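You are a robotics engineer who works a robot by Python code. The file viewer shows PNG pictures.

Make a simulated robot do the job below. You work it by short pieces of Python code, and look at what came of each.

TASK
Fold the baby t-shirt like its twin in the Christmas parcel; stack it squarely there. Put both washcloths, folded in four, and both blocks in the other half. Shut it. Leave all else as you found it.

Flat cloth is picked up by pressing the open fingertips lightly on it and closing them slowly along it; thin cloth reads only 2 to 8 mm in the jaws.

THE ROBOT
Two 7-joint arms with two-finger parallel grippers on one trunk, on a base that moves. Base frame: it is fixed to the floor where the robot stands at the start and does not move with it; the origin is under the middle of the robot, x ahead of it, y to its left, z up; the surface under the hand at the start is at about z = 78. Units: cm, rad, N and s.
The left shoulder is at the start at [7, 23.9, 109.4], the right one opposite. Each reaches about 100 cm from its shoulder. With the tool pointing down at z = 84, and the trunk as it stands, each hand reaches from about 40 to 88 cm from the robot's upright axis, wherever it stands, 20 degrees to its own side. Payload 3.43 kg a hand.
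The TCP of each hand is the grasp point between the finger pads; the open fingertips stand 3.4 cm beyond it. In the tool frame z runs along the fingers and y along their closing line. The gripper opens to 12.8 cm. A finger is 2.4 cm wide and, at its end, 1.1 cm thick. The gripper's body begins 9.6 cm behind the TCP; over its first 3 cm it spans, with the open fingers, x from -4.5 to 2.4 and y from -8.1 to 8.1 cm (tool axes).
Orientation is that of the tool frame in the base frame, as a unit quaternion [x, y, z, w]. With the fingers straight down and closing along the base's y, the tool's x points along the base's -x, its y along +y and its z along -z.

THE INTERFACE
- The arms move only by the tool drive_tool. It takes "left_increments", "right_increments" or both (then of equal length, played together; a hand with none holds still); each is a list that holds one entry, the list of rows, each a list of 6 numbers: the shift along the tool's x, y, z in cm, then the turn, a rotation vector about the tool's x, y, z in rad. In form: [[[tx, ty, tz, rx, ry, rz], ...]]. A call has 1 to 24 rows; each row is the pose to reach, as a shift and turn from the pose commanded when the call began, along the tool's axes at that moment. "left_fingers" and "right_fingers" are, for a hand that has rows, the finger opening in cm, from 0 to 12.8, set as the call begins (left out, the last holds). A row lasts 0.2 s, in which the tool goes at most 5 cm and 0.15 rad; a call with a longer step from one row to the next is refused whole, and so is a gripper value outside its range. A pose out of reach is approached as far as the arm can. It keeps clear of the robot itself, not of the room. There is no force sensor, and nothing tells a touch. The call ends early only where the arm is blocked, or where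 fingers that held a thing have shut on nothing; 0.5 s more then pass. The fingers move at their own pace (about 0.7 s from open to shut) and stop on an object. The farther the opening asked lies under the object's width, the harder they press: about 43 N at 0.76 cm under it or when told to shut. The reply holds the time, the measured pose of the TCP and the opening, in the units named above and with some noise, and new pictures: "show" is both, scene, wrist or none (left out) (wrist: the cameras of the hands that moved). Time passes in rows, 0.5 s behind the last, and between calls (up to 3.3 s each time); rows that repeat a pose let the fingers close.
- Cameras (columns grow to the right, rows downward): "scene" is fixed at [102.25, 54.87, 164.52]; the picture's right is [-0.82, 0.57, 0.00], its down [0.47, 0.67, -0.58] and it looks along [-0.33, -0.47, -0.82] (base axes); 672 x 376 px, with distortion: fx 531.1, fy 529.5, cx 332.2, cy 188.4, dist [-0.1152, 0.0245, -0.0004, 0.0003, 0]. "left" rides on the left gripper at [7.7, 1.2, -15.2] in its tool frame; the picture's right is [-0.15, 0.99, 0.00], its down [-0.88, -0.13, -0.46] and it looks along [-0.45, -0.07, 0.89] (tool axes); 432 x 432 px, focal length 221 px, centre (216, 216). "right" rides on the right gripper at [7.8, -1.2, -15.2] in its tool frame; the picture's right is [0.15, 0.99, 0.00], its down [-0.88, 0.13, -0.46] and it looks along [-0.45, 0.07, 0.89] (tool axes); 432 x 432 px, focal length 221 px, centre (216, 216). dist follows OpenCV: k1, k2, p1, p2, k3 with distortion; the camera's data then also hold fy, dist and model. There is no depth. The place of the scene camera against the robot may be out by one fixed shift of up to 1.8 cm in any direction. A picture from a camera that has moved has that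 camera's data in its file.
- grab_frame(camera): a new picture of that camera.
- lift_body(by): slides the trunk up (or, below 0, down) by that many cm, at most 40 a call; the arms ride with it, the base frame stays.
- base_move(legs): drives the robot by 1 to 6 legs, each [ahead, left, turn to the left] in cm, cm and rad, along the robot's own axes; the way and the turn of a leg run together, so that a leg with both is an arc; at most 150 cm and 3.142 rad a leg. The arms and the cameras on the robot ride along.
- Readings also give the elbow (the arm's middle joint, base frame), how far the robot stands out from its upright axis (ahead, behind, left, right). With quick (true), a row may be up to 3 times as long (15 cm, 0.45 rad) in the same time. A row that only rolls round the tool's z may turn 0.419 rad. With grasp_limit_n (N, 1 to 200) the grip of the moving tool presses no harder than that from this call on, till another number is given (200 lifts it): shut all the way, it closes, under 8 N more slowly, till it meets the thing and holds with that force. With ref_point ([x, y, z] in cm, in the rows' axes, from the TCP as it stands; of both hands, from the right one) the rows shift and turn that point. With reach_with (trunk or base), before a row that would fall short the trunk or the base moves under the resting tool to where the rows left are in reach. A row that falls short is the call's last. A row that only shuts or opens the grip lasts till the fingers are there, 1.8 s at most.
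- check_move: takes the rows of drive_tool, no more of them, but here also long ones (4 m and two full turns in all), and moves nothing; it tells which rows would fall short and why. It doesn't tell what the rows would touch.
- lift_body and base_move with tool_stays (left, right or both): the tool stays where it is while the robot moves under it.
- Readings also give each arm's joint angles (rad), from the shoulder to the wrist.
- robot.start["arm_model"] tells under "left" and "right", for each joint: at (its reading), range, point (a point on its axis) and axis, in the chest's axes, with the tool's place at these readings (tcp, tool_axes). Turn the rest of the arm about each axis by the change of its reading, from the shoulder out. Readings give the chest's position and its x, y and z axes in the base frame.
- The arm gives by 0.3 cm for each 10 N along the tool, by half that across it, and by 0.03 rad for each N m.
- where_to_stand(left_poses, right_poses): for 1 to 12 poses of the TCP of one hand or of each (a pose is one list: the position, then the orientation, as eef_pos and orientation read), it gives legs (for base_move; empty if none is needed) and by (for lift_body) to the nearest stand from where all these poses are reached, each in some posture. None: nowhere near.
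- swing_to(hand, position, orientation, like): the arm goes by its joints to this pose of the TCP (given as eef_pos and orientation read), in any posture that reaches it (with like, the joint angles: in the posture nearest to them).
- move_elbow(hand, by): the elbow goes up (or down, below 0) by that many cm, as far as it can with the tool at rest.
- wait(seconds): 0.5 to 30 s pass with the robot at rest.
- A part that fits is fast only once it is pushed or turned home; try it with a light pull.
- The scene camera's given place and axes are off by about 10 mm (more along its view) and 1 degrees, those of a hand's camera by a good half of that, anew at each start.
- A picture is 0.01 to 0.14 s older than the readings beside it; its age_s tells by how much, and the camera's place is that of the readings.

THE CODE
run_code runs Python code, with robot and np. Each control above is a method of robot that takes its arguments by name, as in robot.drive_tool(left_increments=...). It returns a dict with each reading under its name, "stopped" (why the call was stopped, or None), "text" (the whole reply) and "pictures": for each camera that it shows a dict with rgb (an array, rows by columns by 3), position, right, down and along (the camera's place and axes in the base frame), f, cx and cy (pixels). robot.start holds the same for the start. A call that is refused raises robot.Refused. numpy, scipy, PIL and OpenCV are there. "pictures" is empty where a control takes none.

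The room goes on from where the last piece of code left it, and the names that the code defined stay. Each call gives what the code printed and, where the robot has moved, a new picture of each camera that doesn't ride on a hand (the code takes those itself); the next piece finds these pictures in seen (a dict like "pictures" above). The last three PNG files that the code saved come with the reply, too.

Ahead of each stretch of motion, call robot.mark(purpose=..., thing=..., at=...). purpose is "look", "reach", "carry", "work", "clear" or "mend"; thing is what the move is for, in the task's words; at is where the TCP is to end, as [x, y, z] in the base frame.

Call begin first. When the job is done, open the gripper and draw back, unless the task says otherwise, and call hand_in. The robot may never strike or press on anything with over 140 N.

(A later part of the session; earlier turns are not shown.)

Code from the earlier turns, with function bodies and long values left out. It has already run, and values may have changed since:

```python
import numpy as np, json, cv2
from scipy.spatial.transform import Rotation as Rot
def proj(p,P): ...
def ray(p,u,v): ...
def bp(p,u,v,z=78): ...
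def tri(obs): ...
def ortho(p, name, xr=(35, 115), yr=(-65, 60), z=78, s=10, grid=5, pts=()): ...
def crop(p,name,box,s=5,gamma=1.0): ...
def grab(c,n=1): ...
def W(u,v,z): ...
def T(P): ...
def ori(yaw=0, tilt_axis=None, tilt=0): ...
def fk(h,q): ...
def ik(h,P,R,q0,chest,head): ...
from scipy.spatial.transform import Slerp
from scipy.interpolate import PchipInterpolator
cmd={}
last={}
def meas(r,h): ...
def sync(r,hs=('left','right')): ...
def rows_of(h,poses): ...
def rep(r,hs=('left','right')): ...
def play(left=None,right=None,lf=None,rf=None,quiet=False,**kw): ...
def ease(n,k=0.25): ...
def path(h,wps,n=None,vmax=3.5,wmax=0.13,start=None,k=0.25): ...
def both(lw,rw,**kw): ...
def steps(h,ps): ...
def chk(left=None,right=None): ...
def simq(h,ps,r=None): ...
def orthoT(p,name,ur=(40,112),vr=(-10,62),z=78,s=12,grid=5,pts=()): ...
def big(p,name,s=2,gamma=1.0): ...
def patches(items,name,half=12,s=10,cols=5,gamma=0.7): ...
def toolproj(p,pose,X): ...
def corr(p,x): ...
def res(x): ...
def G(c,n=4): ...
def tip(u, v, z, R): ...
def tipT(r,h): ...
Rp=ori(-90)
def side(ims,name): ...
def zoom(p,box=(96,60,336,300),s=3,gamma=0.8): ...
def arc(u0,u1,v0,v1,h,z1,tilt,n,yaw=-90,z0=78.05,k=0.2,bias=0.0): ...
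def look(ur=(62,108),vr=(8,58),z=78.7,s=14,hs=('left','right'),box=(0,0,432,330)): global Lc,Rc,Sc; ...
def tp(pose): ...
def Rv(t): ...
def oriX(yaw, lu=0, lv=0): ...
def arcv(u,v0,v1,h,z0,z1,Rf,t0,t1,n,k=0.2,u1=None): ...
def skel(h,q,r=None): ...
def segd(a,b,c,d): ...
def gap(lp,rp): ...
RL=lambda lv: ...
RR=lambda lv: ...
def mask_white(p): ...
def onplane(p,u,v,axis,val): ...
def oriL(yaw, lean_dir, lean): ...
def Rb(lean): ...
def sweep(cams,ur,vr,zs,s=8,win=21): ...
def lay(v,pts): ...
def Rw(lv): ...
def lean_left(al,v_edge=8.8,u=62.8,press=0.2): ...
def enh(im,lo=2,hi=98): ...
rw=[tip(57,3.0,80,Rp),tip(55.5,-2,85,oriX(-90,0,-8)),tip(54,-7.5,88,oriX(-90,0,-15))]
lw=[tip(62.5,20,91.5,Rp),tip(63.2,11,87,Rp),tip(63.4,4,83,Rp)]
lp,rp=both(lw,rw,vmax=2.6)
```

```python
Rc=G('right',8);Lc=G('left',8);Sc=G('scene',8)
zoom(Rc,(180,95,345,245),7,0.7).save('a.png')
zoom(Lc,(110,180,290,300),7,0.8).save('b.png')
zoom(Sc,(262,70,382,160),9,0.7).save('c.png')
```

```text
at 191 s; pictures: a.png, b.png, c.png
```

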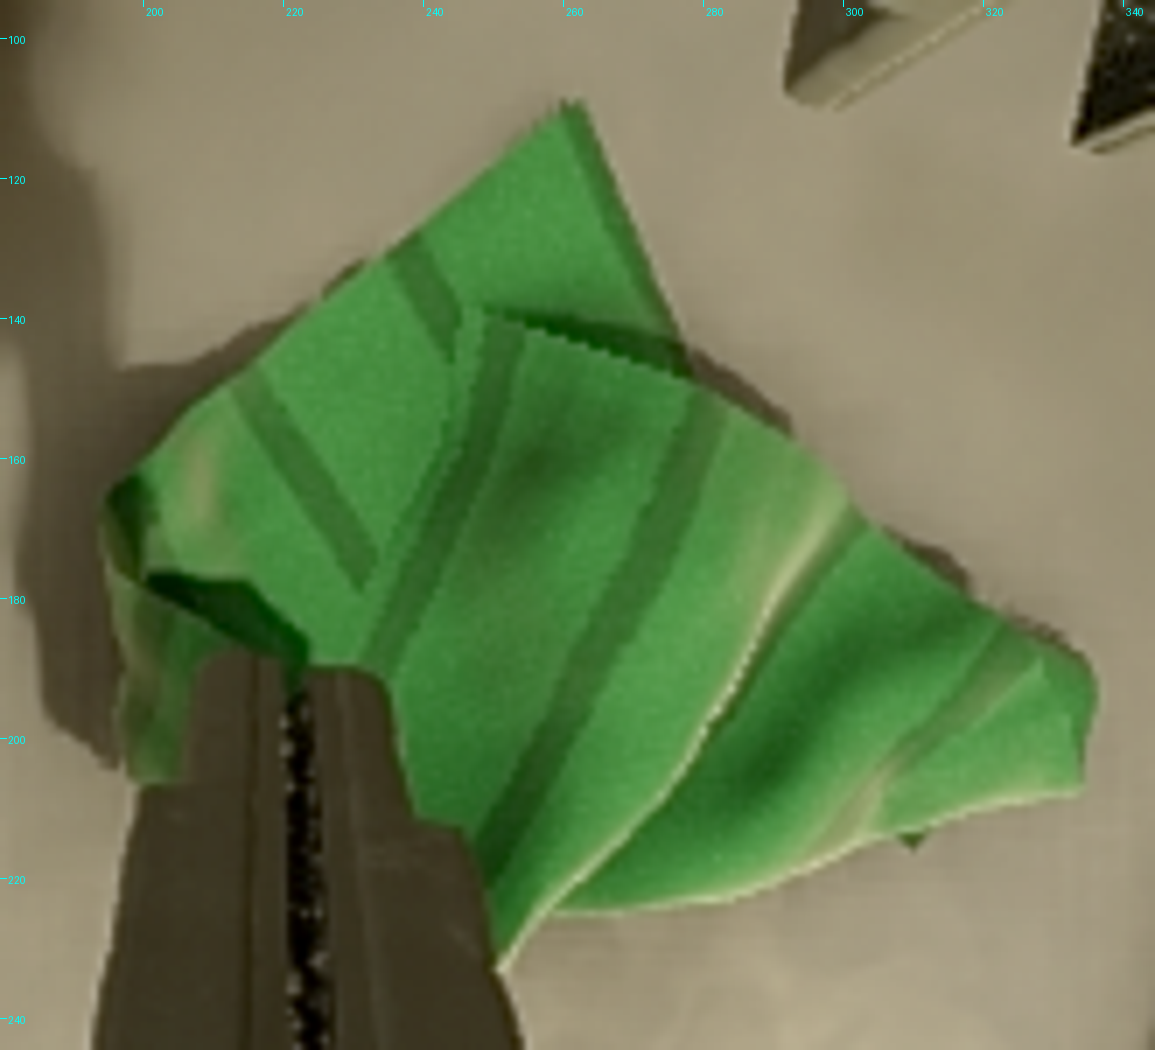

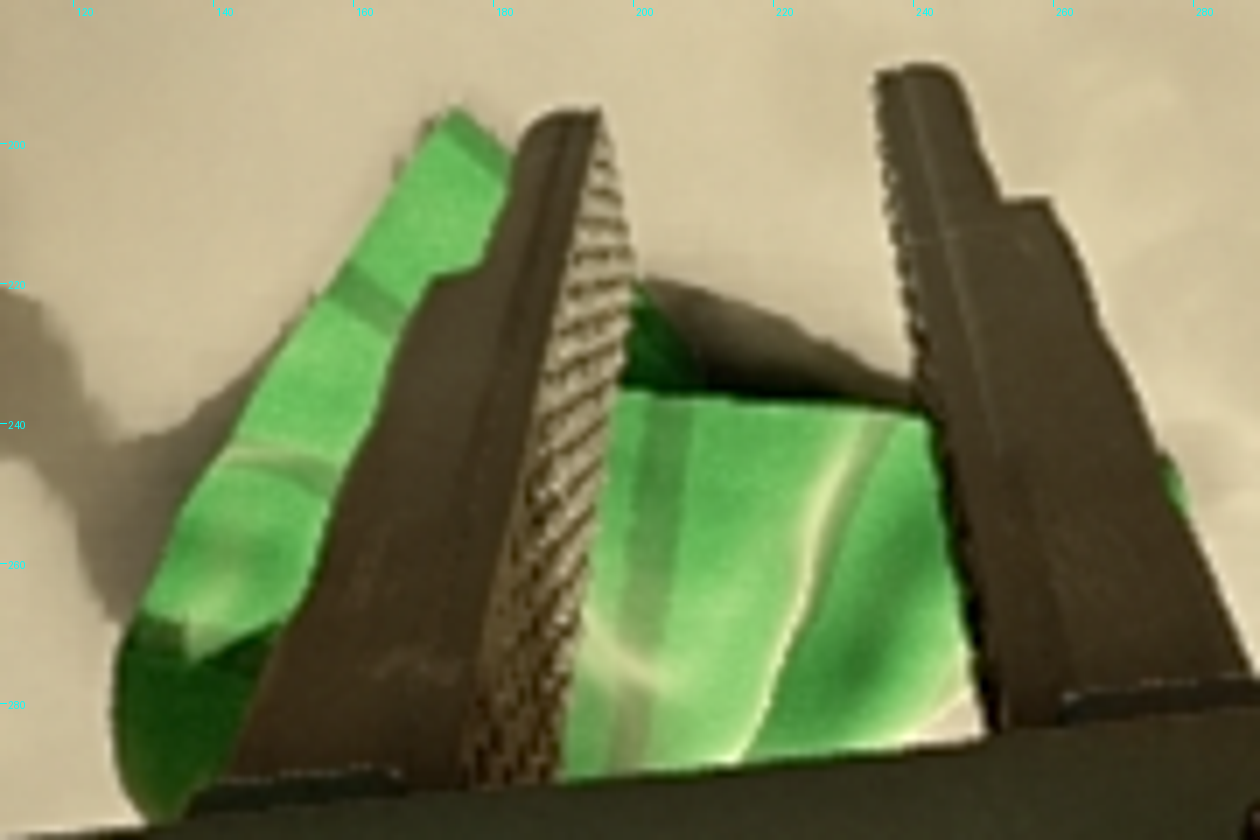

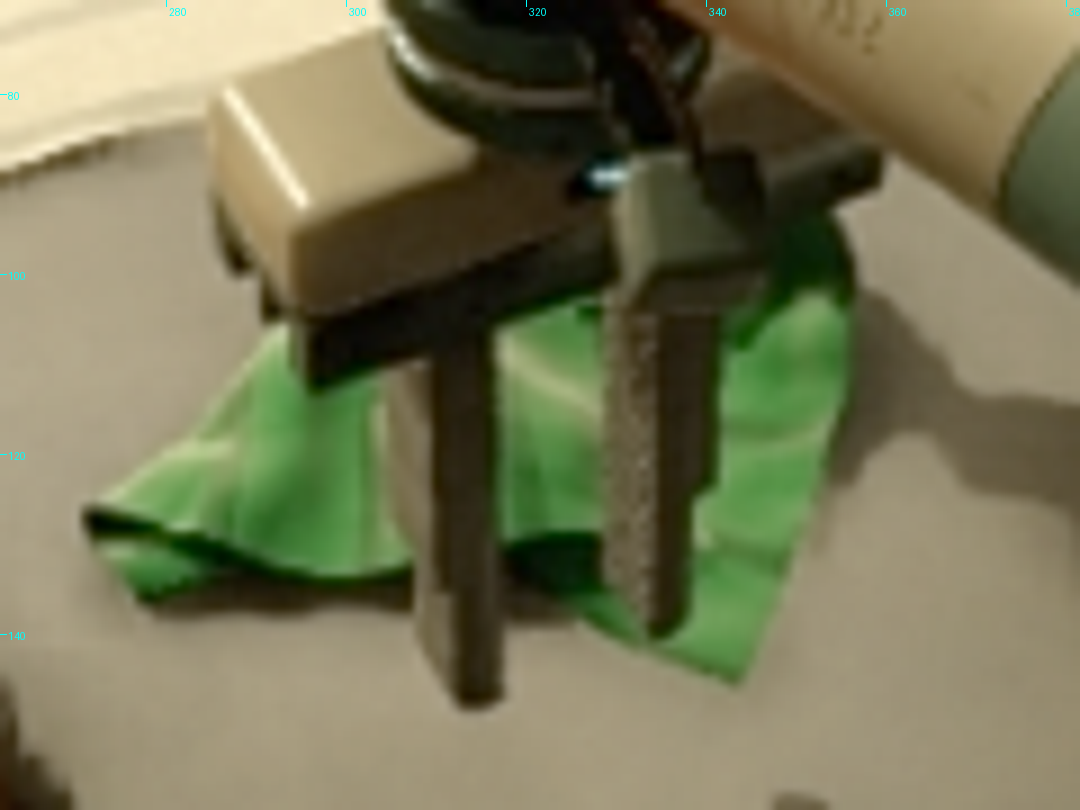

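```python
Nr=T(bp(Rc,261,107.5,78.2)); e1=T(bp(Rc,237,127.5,78.2)); e2=T(bp(Rc,277,144,78.2))
print(Nr,e1,e2,T(bp(Lc,174.5,194.5,78.2)),T(bp(Lc,157.5,216.5,78.2)))
rw=[tip(53.2,-10,86.3,oriX(-90,0,-21)),tip(52.5,-12,84.3,oriX(-90,0,-25))]
lw=[tip(59.5,3.5,82.6,ori(-66)),tip(56.3,1.5,81.5,ori(-42))]
lp,rp=both(lw,rw,vmax=2.6)
print(len(lp)); chk(lp,rp); print(np.round(gap(lp,rp),1).min(0))
# box-to-box clearance of the two grippers
def gpts(P,R,h,w=3.6):
    pts=[]
    def box(x0,x1,y0,y1,z0,z1,st=1.0):
        xs=np.linspace(x0,x1,int((x1-x0)/st)+2);ys=np.linspace(y0,y1,int((y1-y0)/st)+2);zs=np.linspace(z0,z1,int((z1-z0)/st)+2)
        g=np.array(np.meshgrid(xs,ys,zs)).reshape(3,-1).T
        m=(g[:,0]==x0)|(g[:,0]==x1)|(g[:,1]==y0)|(g[:,1]==y1)|(g[:,2]==z0)|(g[:,2]==z1)
        pts.append(g[m])
    box(-1.2,1.2,w/2,w/2+1.6,-9.6,3.4);box(-1.2,1.2,-w/2-1.6,-w/2,-9.6,3.4)
    box(-4.5,2.6,-8.1,8.1,-16,-9.6)
    s=1 if h=='left' else -1
    box(2.4,10.5,s*1.2-2.6,s*1.2+2.6,-19.5,-13.5)
    box(-4.5,4.5,-4.5,4.5,-26,-16)
    return P+np.vstack(pts)@R.T
from scipy.spatial import cKDTree
def hgap(lp,rp,wl=3.6,wr=3.6):
    return np.round([cKDTree(gpts(*a,'left',wl)).query(gpts(*b,'right',wr))[0].min() for a,b in zip(lp,rp)],1)
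print(hgap(lp,rp,3.6,0.2), hgap([tip(56.2,1,78,ori(-42))],rp[-1:],3.6,0.2))
```

```text
[58.09  3.7  78.2 ] [55.43  0.88 78.2 ] [61.01 -0.38 78.2 ] [58.31  3.66 78.2 ] [55.62  1.14 78.2 ]
9
left (9, np.float64(1.1954149704753583), 0.1241123023640415)
right (9, np.float64(0.9735623208981325), 0.02954344832362513)
every row is in reach
[21.3 19.4 21.3 17.7]
[3.7 3.6 3.8 4.2 4.4 4.2 4.  3.8 3.8] [5.]
at 191 s; pictures: scene
```

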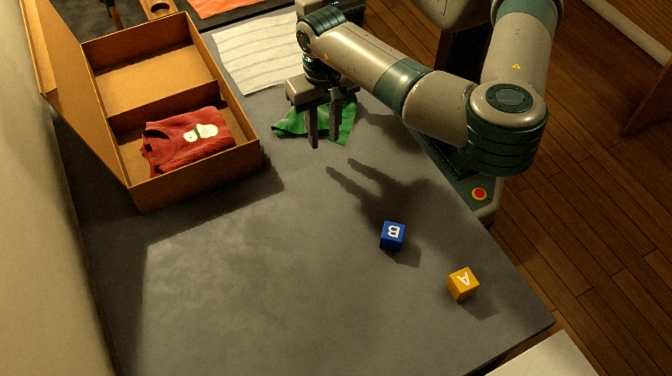

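```python
robot.mark(purpose='mend',thing='green washcloth',at=[float(x) for x in lp[-1][0]])
r=play(lp,rp)
look((44,76),(-22,14),78.2,22,('left','right'))
```

```text
left T [56.25  1.48 84.97] err [-0.05 -0.02  0.07] rot [0.004, 0.001, -0.001] grip 3.48 q [ 1.75  0.78 -1.81  2.43  1.57 -1.41  0.9 ]
right T [ 52.48 -13.44  87.39] err [-0.02 -0.01  0.01] rot [-0.003, -0.003, -0.003] grip 0.2 q [ 1.93  0.35 -1.96  2.41 -1.79  0.77  0.58]
t 193.7 stopped None chest z 109.31
at 194 s; pictures: scene, a.png, b.png, c.png
```

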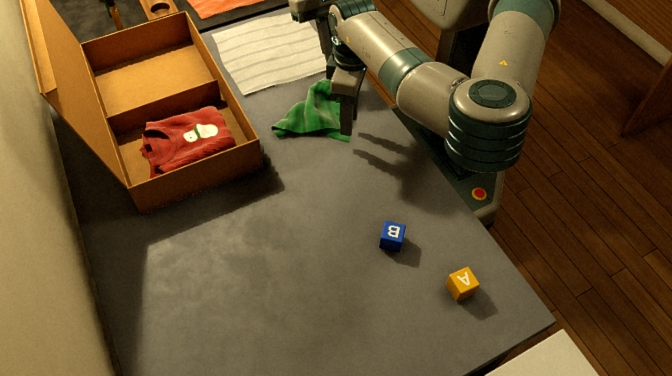

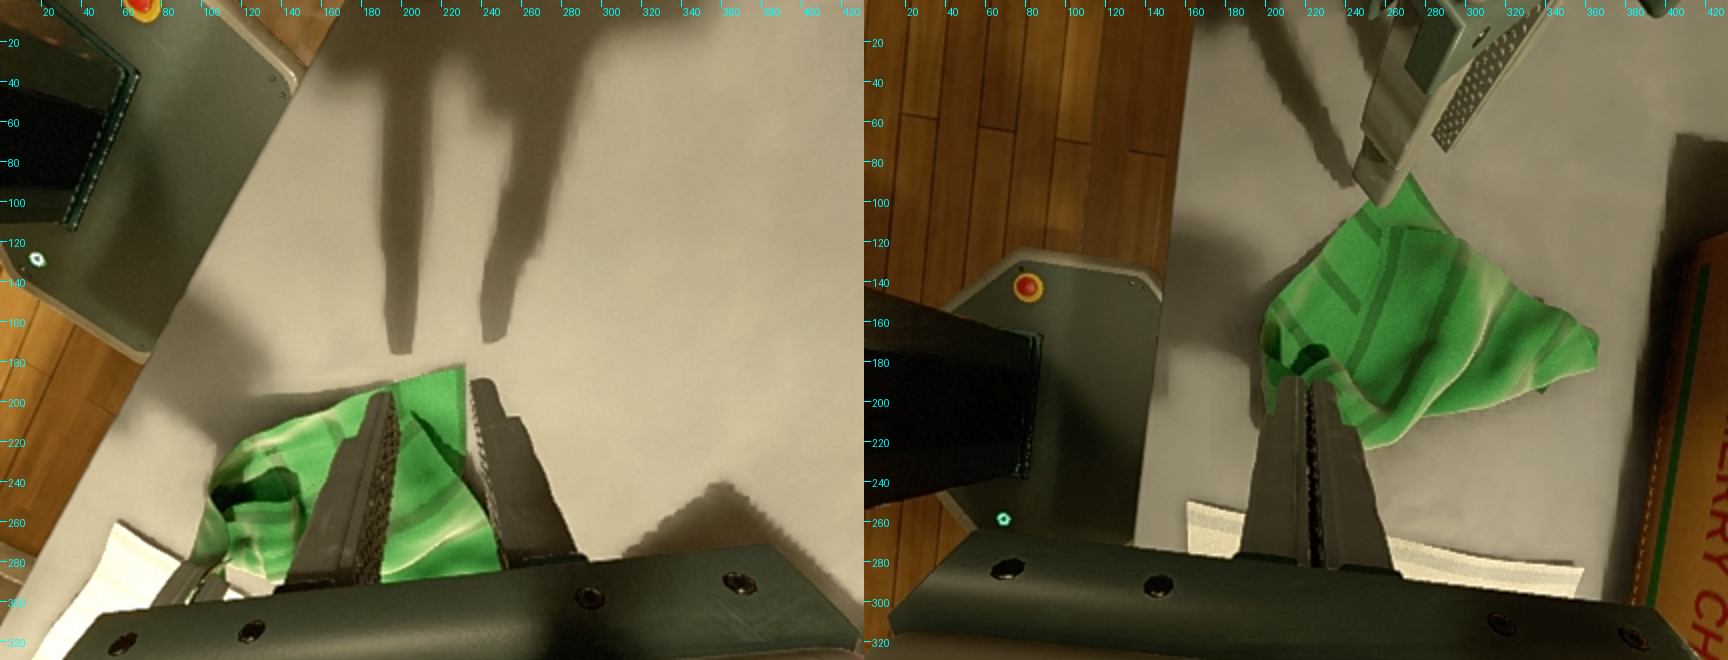

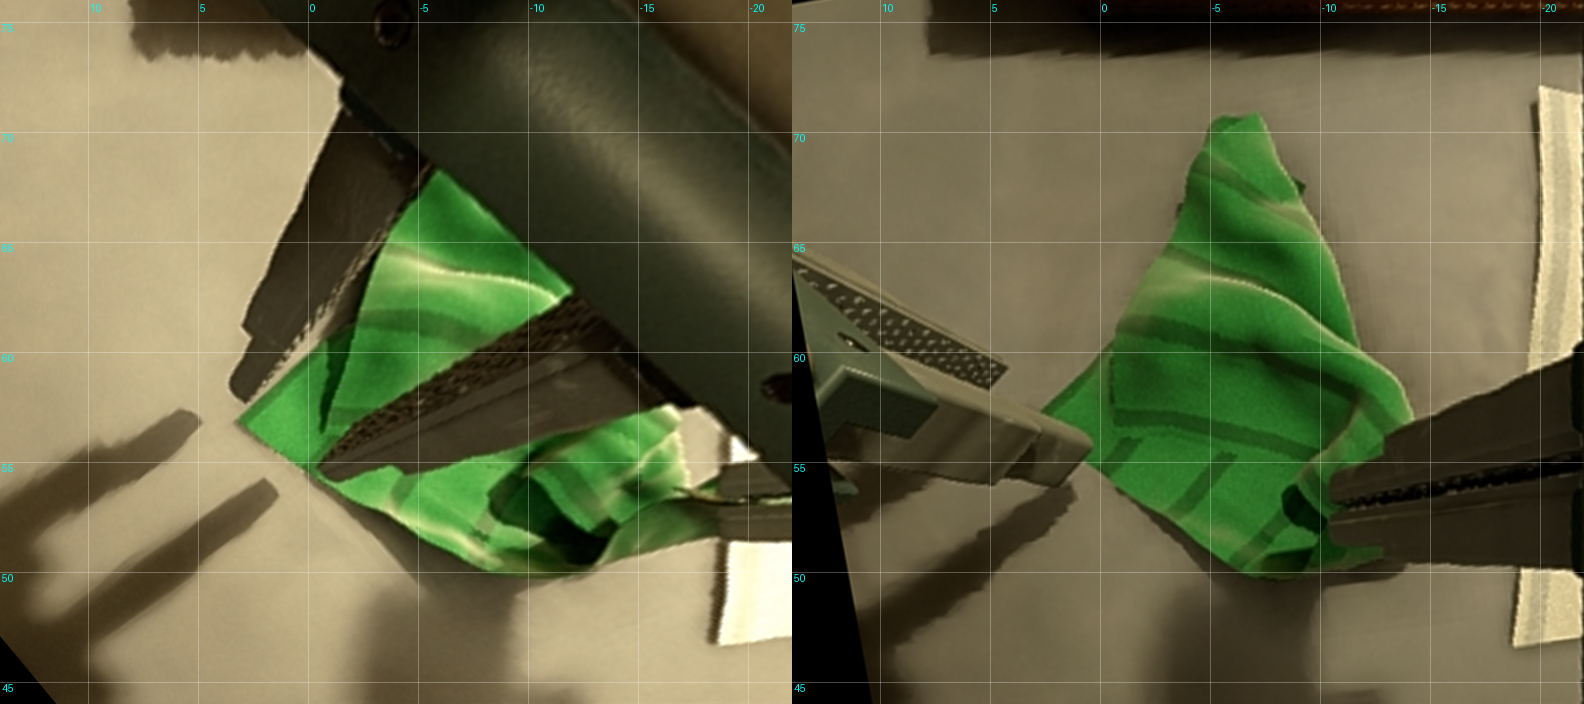

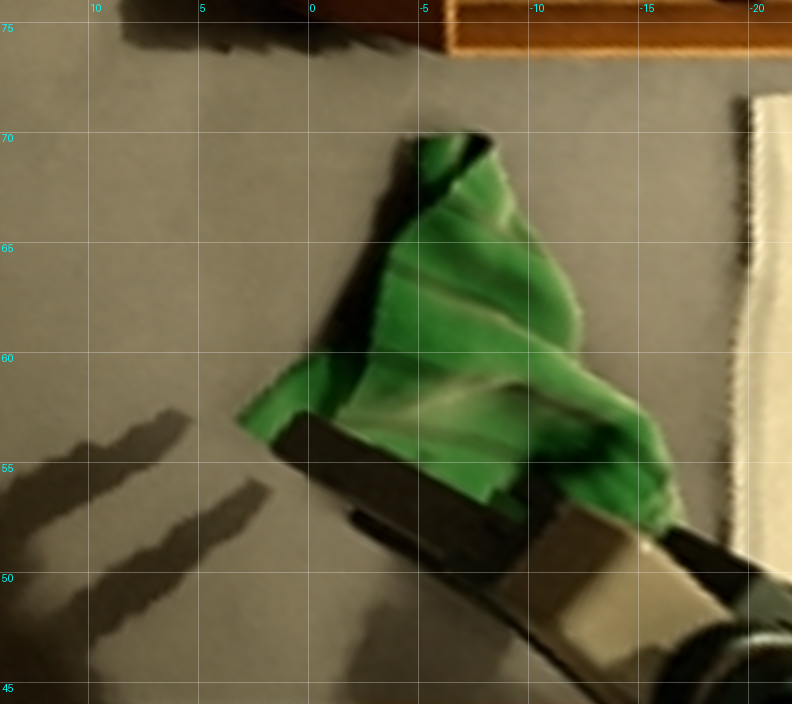

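```python
Rc=G('right',8);Lc=G('left',8)
zoom(Rc,(190,75,320,175),9,0.7).save('a.png')
zoom(Lc,(130,165,260,265),9,0.9).save('b.png')
```

```text
at 194 s; pictures: a.png, b.png
```

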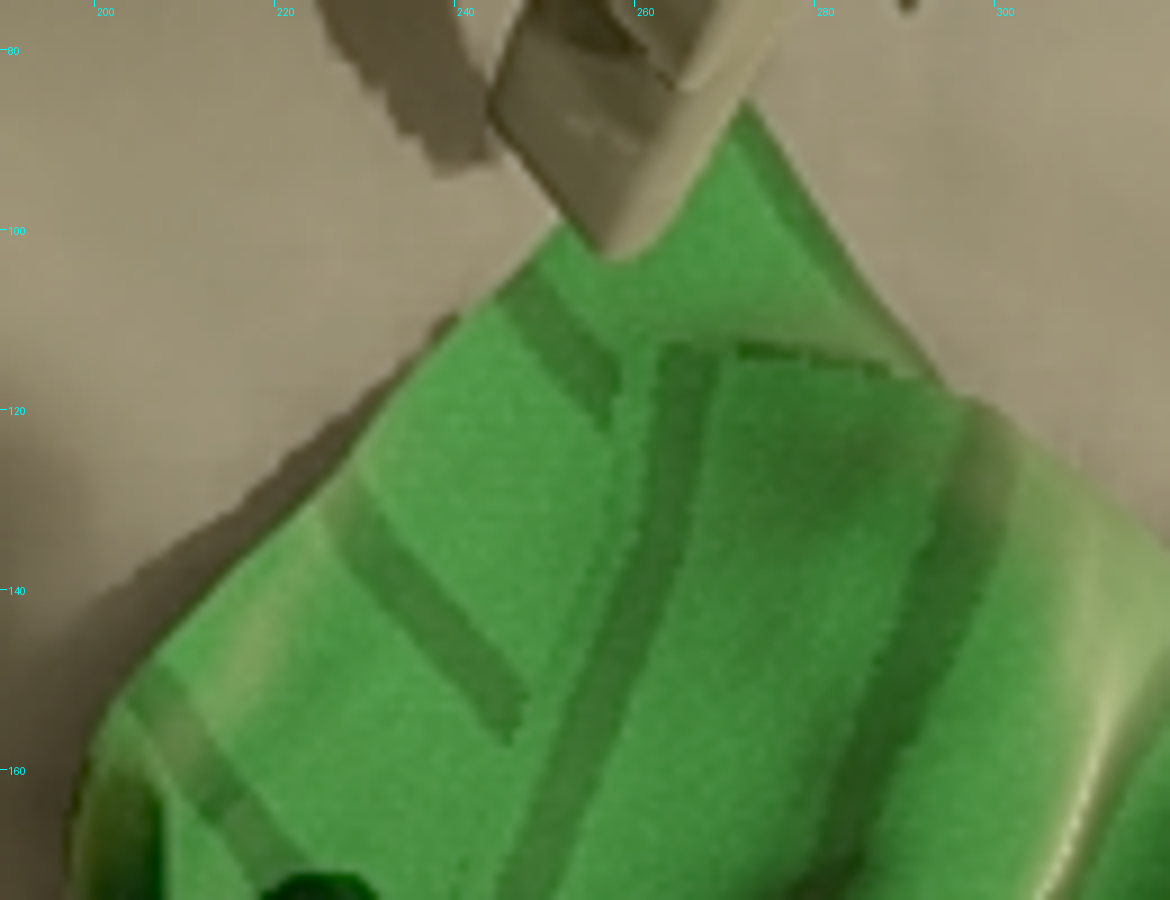

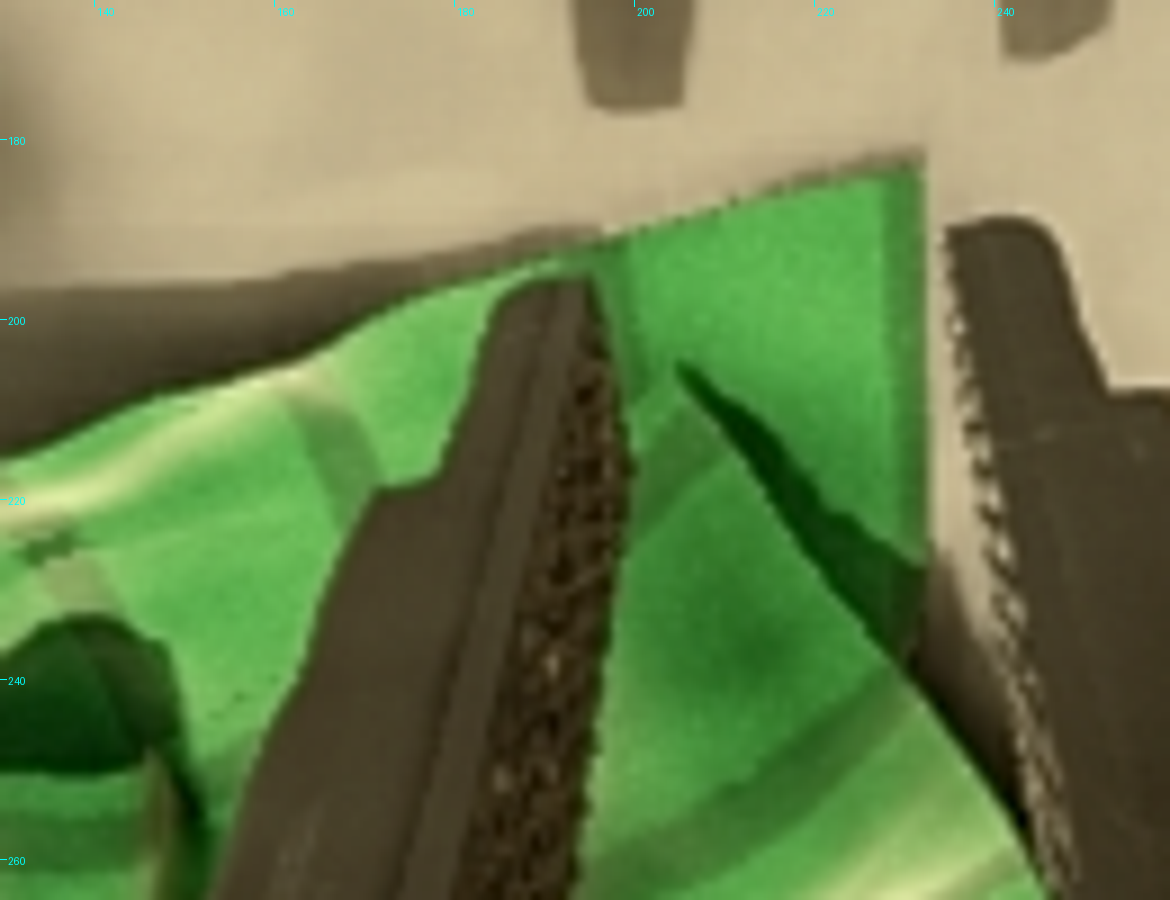

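```python
for nm,a,b in [('Nr',(232,182.3),(272.3,85)),('st1',(196,191.5),(246.5,105.5)),('st2',(162,206),(226,128.5)),('Fl',(204.5,205),(258.3,112.5))]:
    X,e=tri([(Lc,*a),(Rc,*b)]); print(nm,T(X),e,T(bp(Lc,*a,78.2)),T(bp(Rc,*b,78.2)))
```

```text
Nr [57.26  3.16 77.49] [array([1.2, 1. ]), array([-1.5,  0.1])] [56.89  3.31 78.2 ] [57.28  2.78 78.2 ]
st1 [54.58 -0.02 78.01] [array([-0.3, -0.2]), array([0.3, 0. ])] [54.58  0.05 78.2 ] [54.52 -0.11 78.2 ]
st2 [52.54 -3.41 78.84] [array([-1. , -0.6]), array([1. , 0.1])] [52.71 -3.74 78.2 ] [52.45 -3.18 78.2 ]
Fl [56.19 -0.65 78.11] [array([-0.8, -0.6]), array([0.9, 0. ])] [56.28 -0.61 78.2 ] [56.06 -0.7  78.2 ]
at 194 s; pictures: none, as the robot has not moved
```

```python
Rl=ori(-38)
lp=path('left',[tip(55.35,0.6,79.3,Rl),tip(55.32,0.55,77.97,Rl)],n=6)
robot.mark(purpose='mend',thing='green washcloth',at=[float(x) for x in lp[-1][0]])
r=play(left=lp)
r=play(left=[cmd['left']]*7,lf=0,grasp_limit_n=7)
print(tipT(r,'left'))
look((44,76),(-22,14),78.2,22,('left','right'))
```

```text
left T [55.32  0.5  81.53] err [ 0.   -0.05  0.16] rot [0.003, 0.003, -0.0] grip 3.48 q [ 1.67  0.75 -1.84  2.44  1.46 -1.39  1.03]
t 195.1 stopped None chest z 109.32
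left T [55.3   0.46 81.54] err [-0.02 -0.09  0.17] rot [0.001, 0.002, -0.0] grip 0.21 q [ 1.67  0.75 -1.84  2.44  1.46 -1.39  1.03]
t 198.7 stopped None chest z 109.31
[55.29  0.46 78.14]
at 199 s; pictures: scene, a.png, b.png, c.png
```

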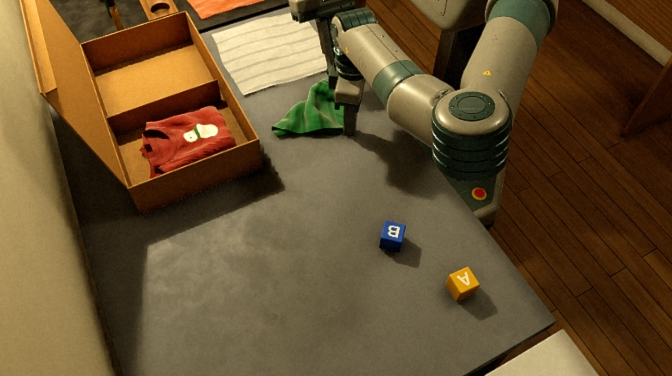

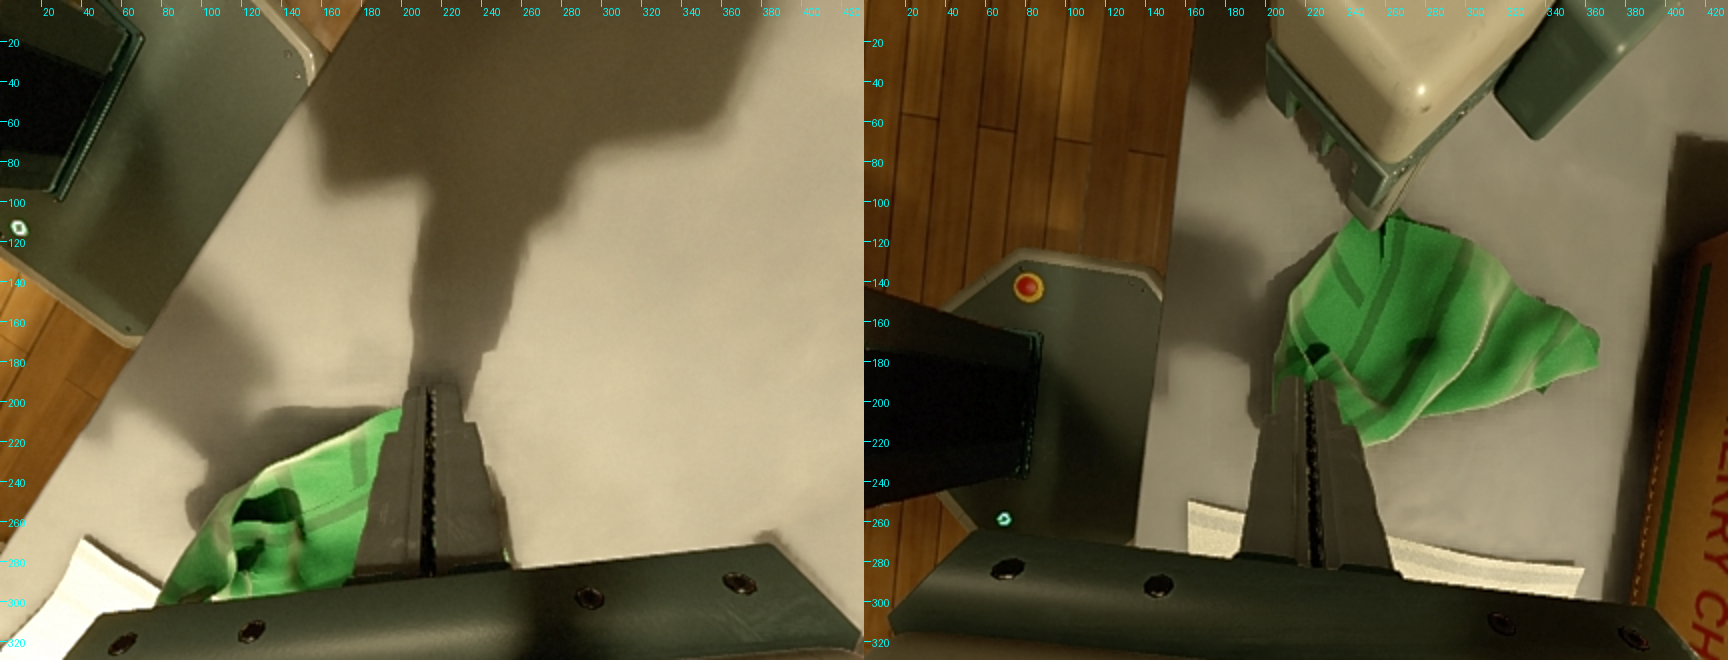

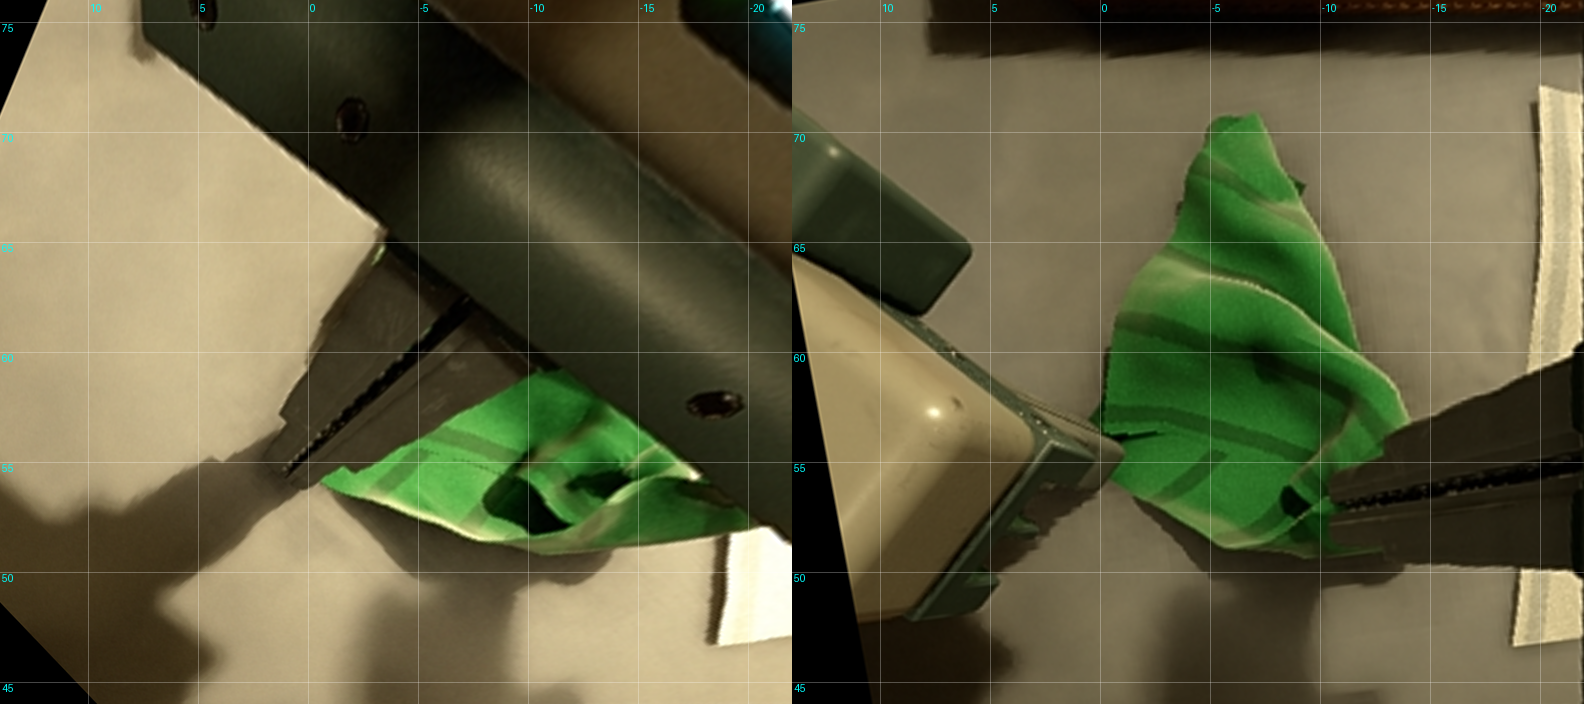

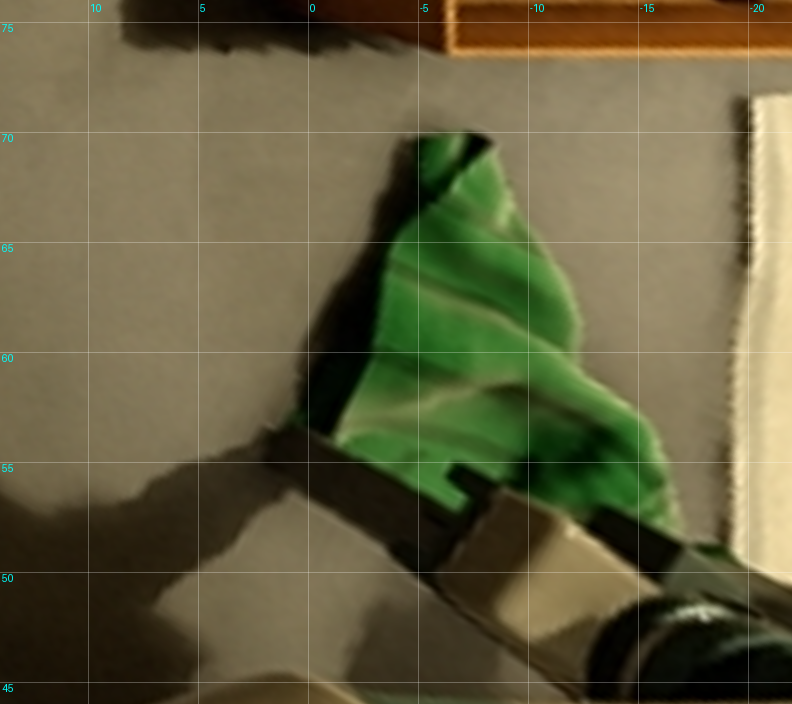

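```python
vl,vr_=4.6,-10.8
lw=[tip(55,1.2,83,oriX(-38,2,2)),tip(53.5,3.2,93,oriX(-40,9,7)),tip(51,4.3,101,oriX(-43,15,9)),tip(48.3,vl,104,oriX(-45,20,9))]
rw=[tip(52.8,-12,87,oriX(-100,2,-23)),tip(52.5,-11.6,94.5,oriX(-140,9,-20)),tip(51,-11,101.3,oriX(-185,15,-15)),tip(48.3,vr_,104,oriX(-215,20,-10))]
def syncpath(lw,rw,n,k=0.25,wts=None):
    out=[]
    for h,w in (('left',lw),('right',rw)): out.append([cmd[h]]+list(w))
    d=[]
    for i in range(len(lw)):
        dd=1e-3
        for w in out:
            dd=max(dd,np.linalg.norm(w[i+1][0]-w[i][0])/3.0,Rot.from_matrix(w[i+1][1]@w[i][1].T).magnitude()/0.14)
        d.append(dd)
    s=np.r_[0,np.cumsum(wts if wts is not None else d)]; ss=np.clip(ease(n,k)*s[-1],0,s[-1]); res=[]
    for w in out:
        Pi=PchipInterpolator(s,np.array([x[0] for x in w]))(ss); Ri=Slerp(s,Rot.from_matrix(np.array([x[1] for x in w])))(ss).as_matrix()
        res.append(list(zip(Pi,Ri)))
    return res
lp,rp=syncpath(lw,rw,22,k=0.2)
chk(lp,rp); print(np.round(gap(lp,rp),1).min(0)); print(hgap(lp,rp,.2,.2))
tp=lambda p:T(p[0]+3.4*p[1][:,2])
print(np.round([np.linalg.norm(tp(a)-tp(b)) for a,b in zip(lp,rp)],1))
pts=[(49.5,101.5,20),(53.7,98.2,18),(59.3,93,15),(64.2,88,12),(68.2,83,10),(70.6,79.4,9)]
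lw2=[tip(u,vl,z,oriX(-45,t,8)) for u,z,t in pts]; rw2=[tip(u,vr_,z,oriX(-215,t,-8)) for u,z,t in pts]
chk(lp[::2]+lw2,rp[::2]+rw2); print(np.round(gap(lp+lw2,rp+rw2),1).min(0)); print(hgap(lw2,rw2,3,3))
print(np.round(simq('left',lp+lw2)[[0,10,21,24,27]],2)); print(np.round(simq('right',rp+rw2)[[0,10,21,24,27]],2))
```

```text
left (22, np.float64(2.2002632661440025), 0.028871508664273397)
right (22, np.float64(1.455820586133765), 0.13235176784460032)
every row is in reach
[23.8 20.4 23.5 18.3]
[4.4 4.5 4.6 4.2 3.5 3.  3.6 5.  5.8 5.  4.2 3.9 4.1 4.2 4.1 3.6 2.8 2.6 2.9 3.2 3.5 3.6]
[14.3 14.2 14.  14.  14.1 14.3 14.5 14.7 14.9 15.  15.1 15.2 15.3 15.3 15.3 15.3 15.4 15.4 15.4 15.4 15.4 15.4]
left (17, np.float64(7.483280382956907), 0.05774301732854676)
right (17, np.float64(7.48328038295691), 0.26470353568919985)
every row is in reach
[22.5 20.4 22.3 18.3]
[3.  3.1 3.1 3.2 3.2 3.2]
[[ 1.67  0.76 -1.84  2.43  1.47 -1.38  1.    0.  ]
 [ 1.93  0.94 -1.6   2.31  2.11 -1.52  0.64  0.  ]
 [ 2.03  0.95 -1.51  2.23  2.43 -1.67  0.56  0.  ]
 [ 1.83  0.89 -1.64  2.08  2.08 -1.58  0.38  0.  ]
 [ 1.61  0.79 -1.74  1.82  1.78 -1.4   0.19  0.  ]]
[[ 1.92  0.35 -1.96  2.4  -1.77  0.76  0.56  0.  ]
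 [ 2.14  0.34 -1.82  2.16 -0.96  0.92  1.09  0.  ]
 [ 2.4   0.2  -1.94  1.99 -0.42  1.07  1.88  0.  ]
 [ 2.22  0.11 -2.13  1.83 -0.62  0.99  1.78  0.  ]
 [ 1.98  0.03 -2.29  1.58 -0.8   0.87  1.67  0.  ]]
at 199 s; pictures: scene
```

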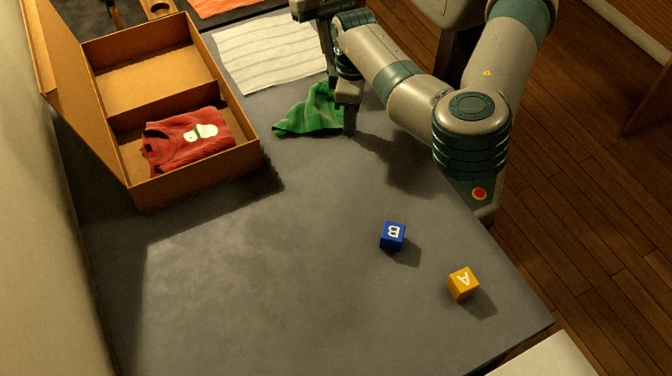

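```python
robot.mark(purpose='mend',thing='green washcloth',at=[float(x) for x in lp[-1][0]])
r=play(lp,rp,lf=0,rf=0,grasp_limit_n=22)
Lc=G('left');Rc=G('right');Sc=G('scene')
side([zoom(c,(0,0,432,400),2) for c in (Lc,Rc)],'a.png')
zoom(Sc,(270,0,470,160),6,0.7).save('c.png')
```

```text
left T [ 49.46   5.04 107.2 ] err [ 0.   -0.06  0.04] rot [0.0, -0.003, 0.002] grip 0.18 q [ 2.05  0.95 -1.51  2.24  2.44 -1.67  0.57]
right T [ 49.47 -11.35 107.08] err [ 0.01  0.01 -0.07] rot [0.001, -0.002, 0.001] grip 0.2 q [ 2.41  0.2  -1.93  2.   -0.41  1.06  1.88]
t 203.5 stopped None chest z 109.26
at 204 s; pictures: scene, a.png, c.png
```

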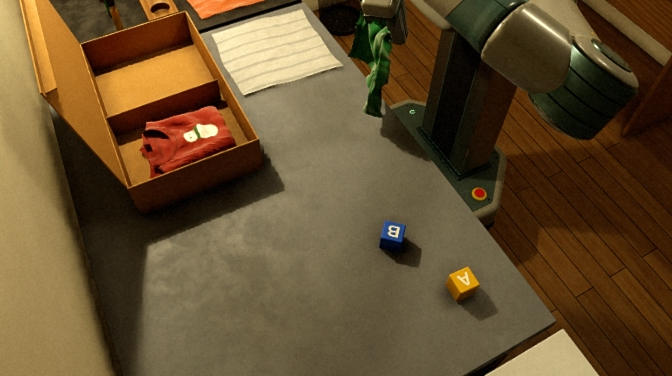

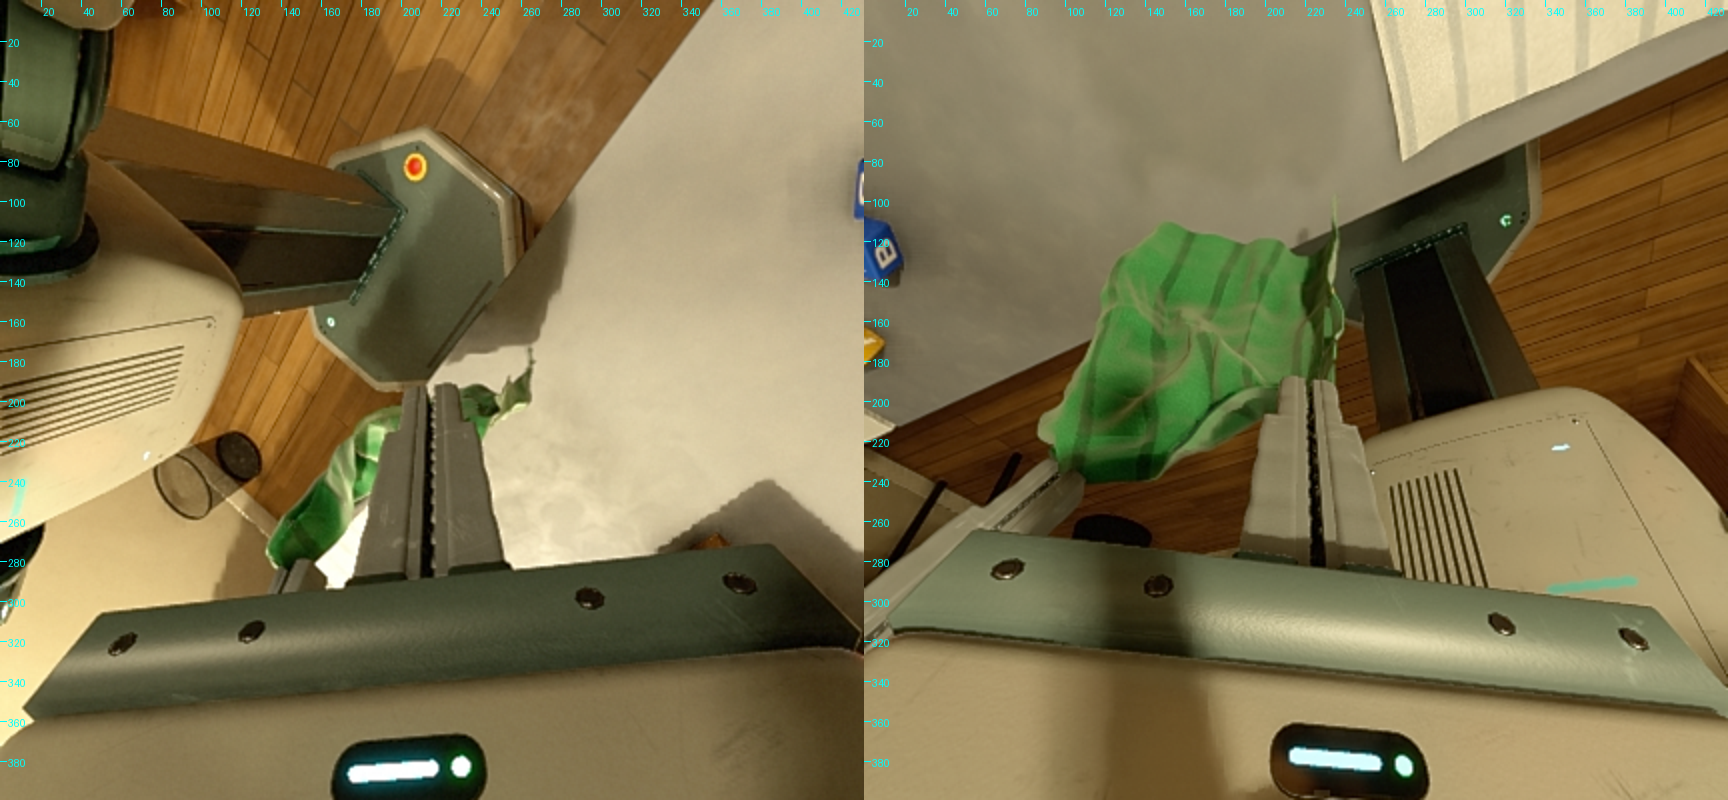

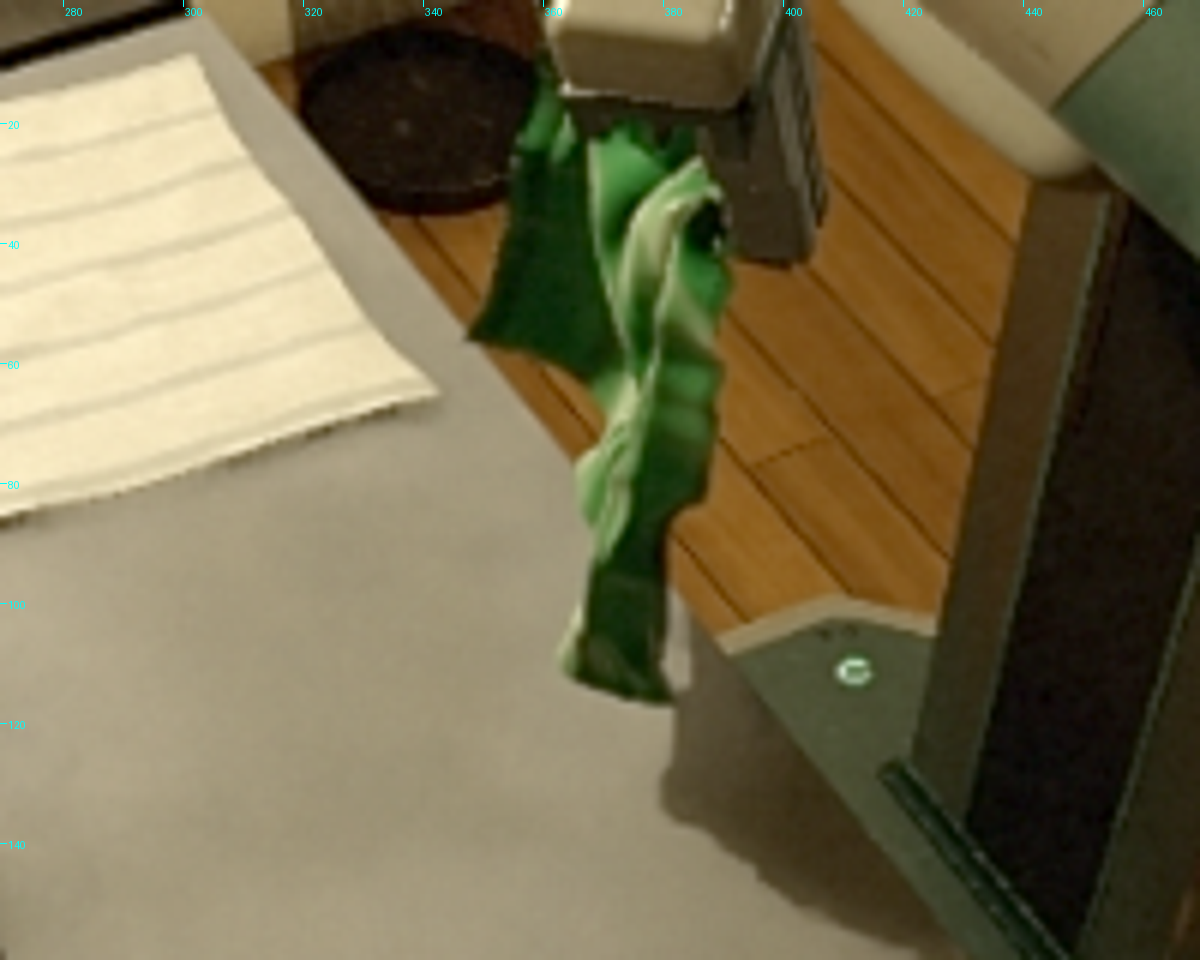

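```python
Rc=G('right',8);Lc=G('left',8)
zoom(Rc,(70,85,260,255),6,0.8).save('a.png')
zoom(Lc,(120,160,280,300),7,1.0).save('b.png')
Sc=G('scene',8)
X,e=tri([(Rc,234.5,97),(Sc,347.5,56)]);print('F right',T(X),e)
X,e=tri([(Lc,265,173),(Sc,347.5,56)]);print('F right L',T(X),e)
for px in [(381,116),(364,110)]:
    for q in [(150,111),(128,126),(165,112)]:
        X,e=tri([(Rc,*q),(Sc,*px)]);print(px,q,T(X),e)
```

```text
F right [ 48.9  -13.39  85.82] [array([0.6, 3.7]), array([-1.9,  0.9])]
F right L [ 53.8    5.72 100.97] [array([ 8.9, 48.6]), array([27.4,  6.5])]
(381, 116) (150, 111) [49.79  1.63 80.45] [array([3. , 9.6]), array([-6.7,  2.9])]
(381, 116) (128, 126) [51.05  4.47 84.11] [array([2. , 5.3]), array([-3.7,  1.8])]
(381, 116) (165, 112) [48.28  0.05 78.41] [array([2.1, 7.1]), array([-5.1,  2.3])]
(364, 110) (150, 111) [51.77  0.09 82.59] [array([0.4, 1.1]), array([-0.7,  0.3])]
(364, 110) (128, 126) [52.9   2.81 86.01] [array([-1.2, -3.1]), array([ 2., -1.])]
(364, 110) (165, 112) [50.44 -1.4  80.8 ] [array([-0.3, -1.2]), array([ 0.8, -0.4])]
at 204 s; pictures: a.png, b.png
```

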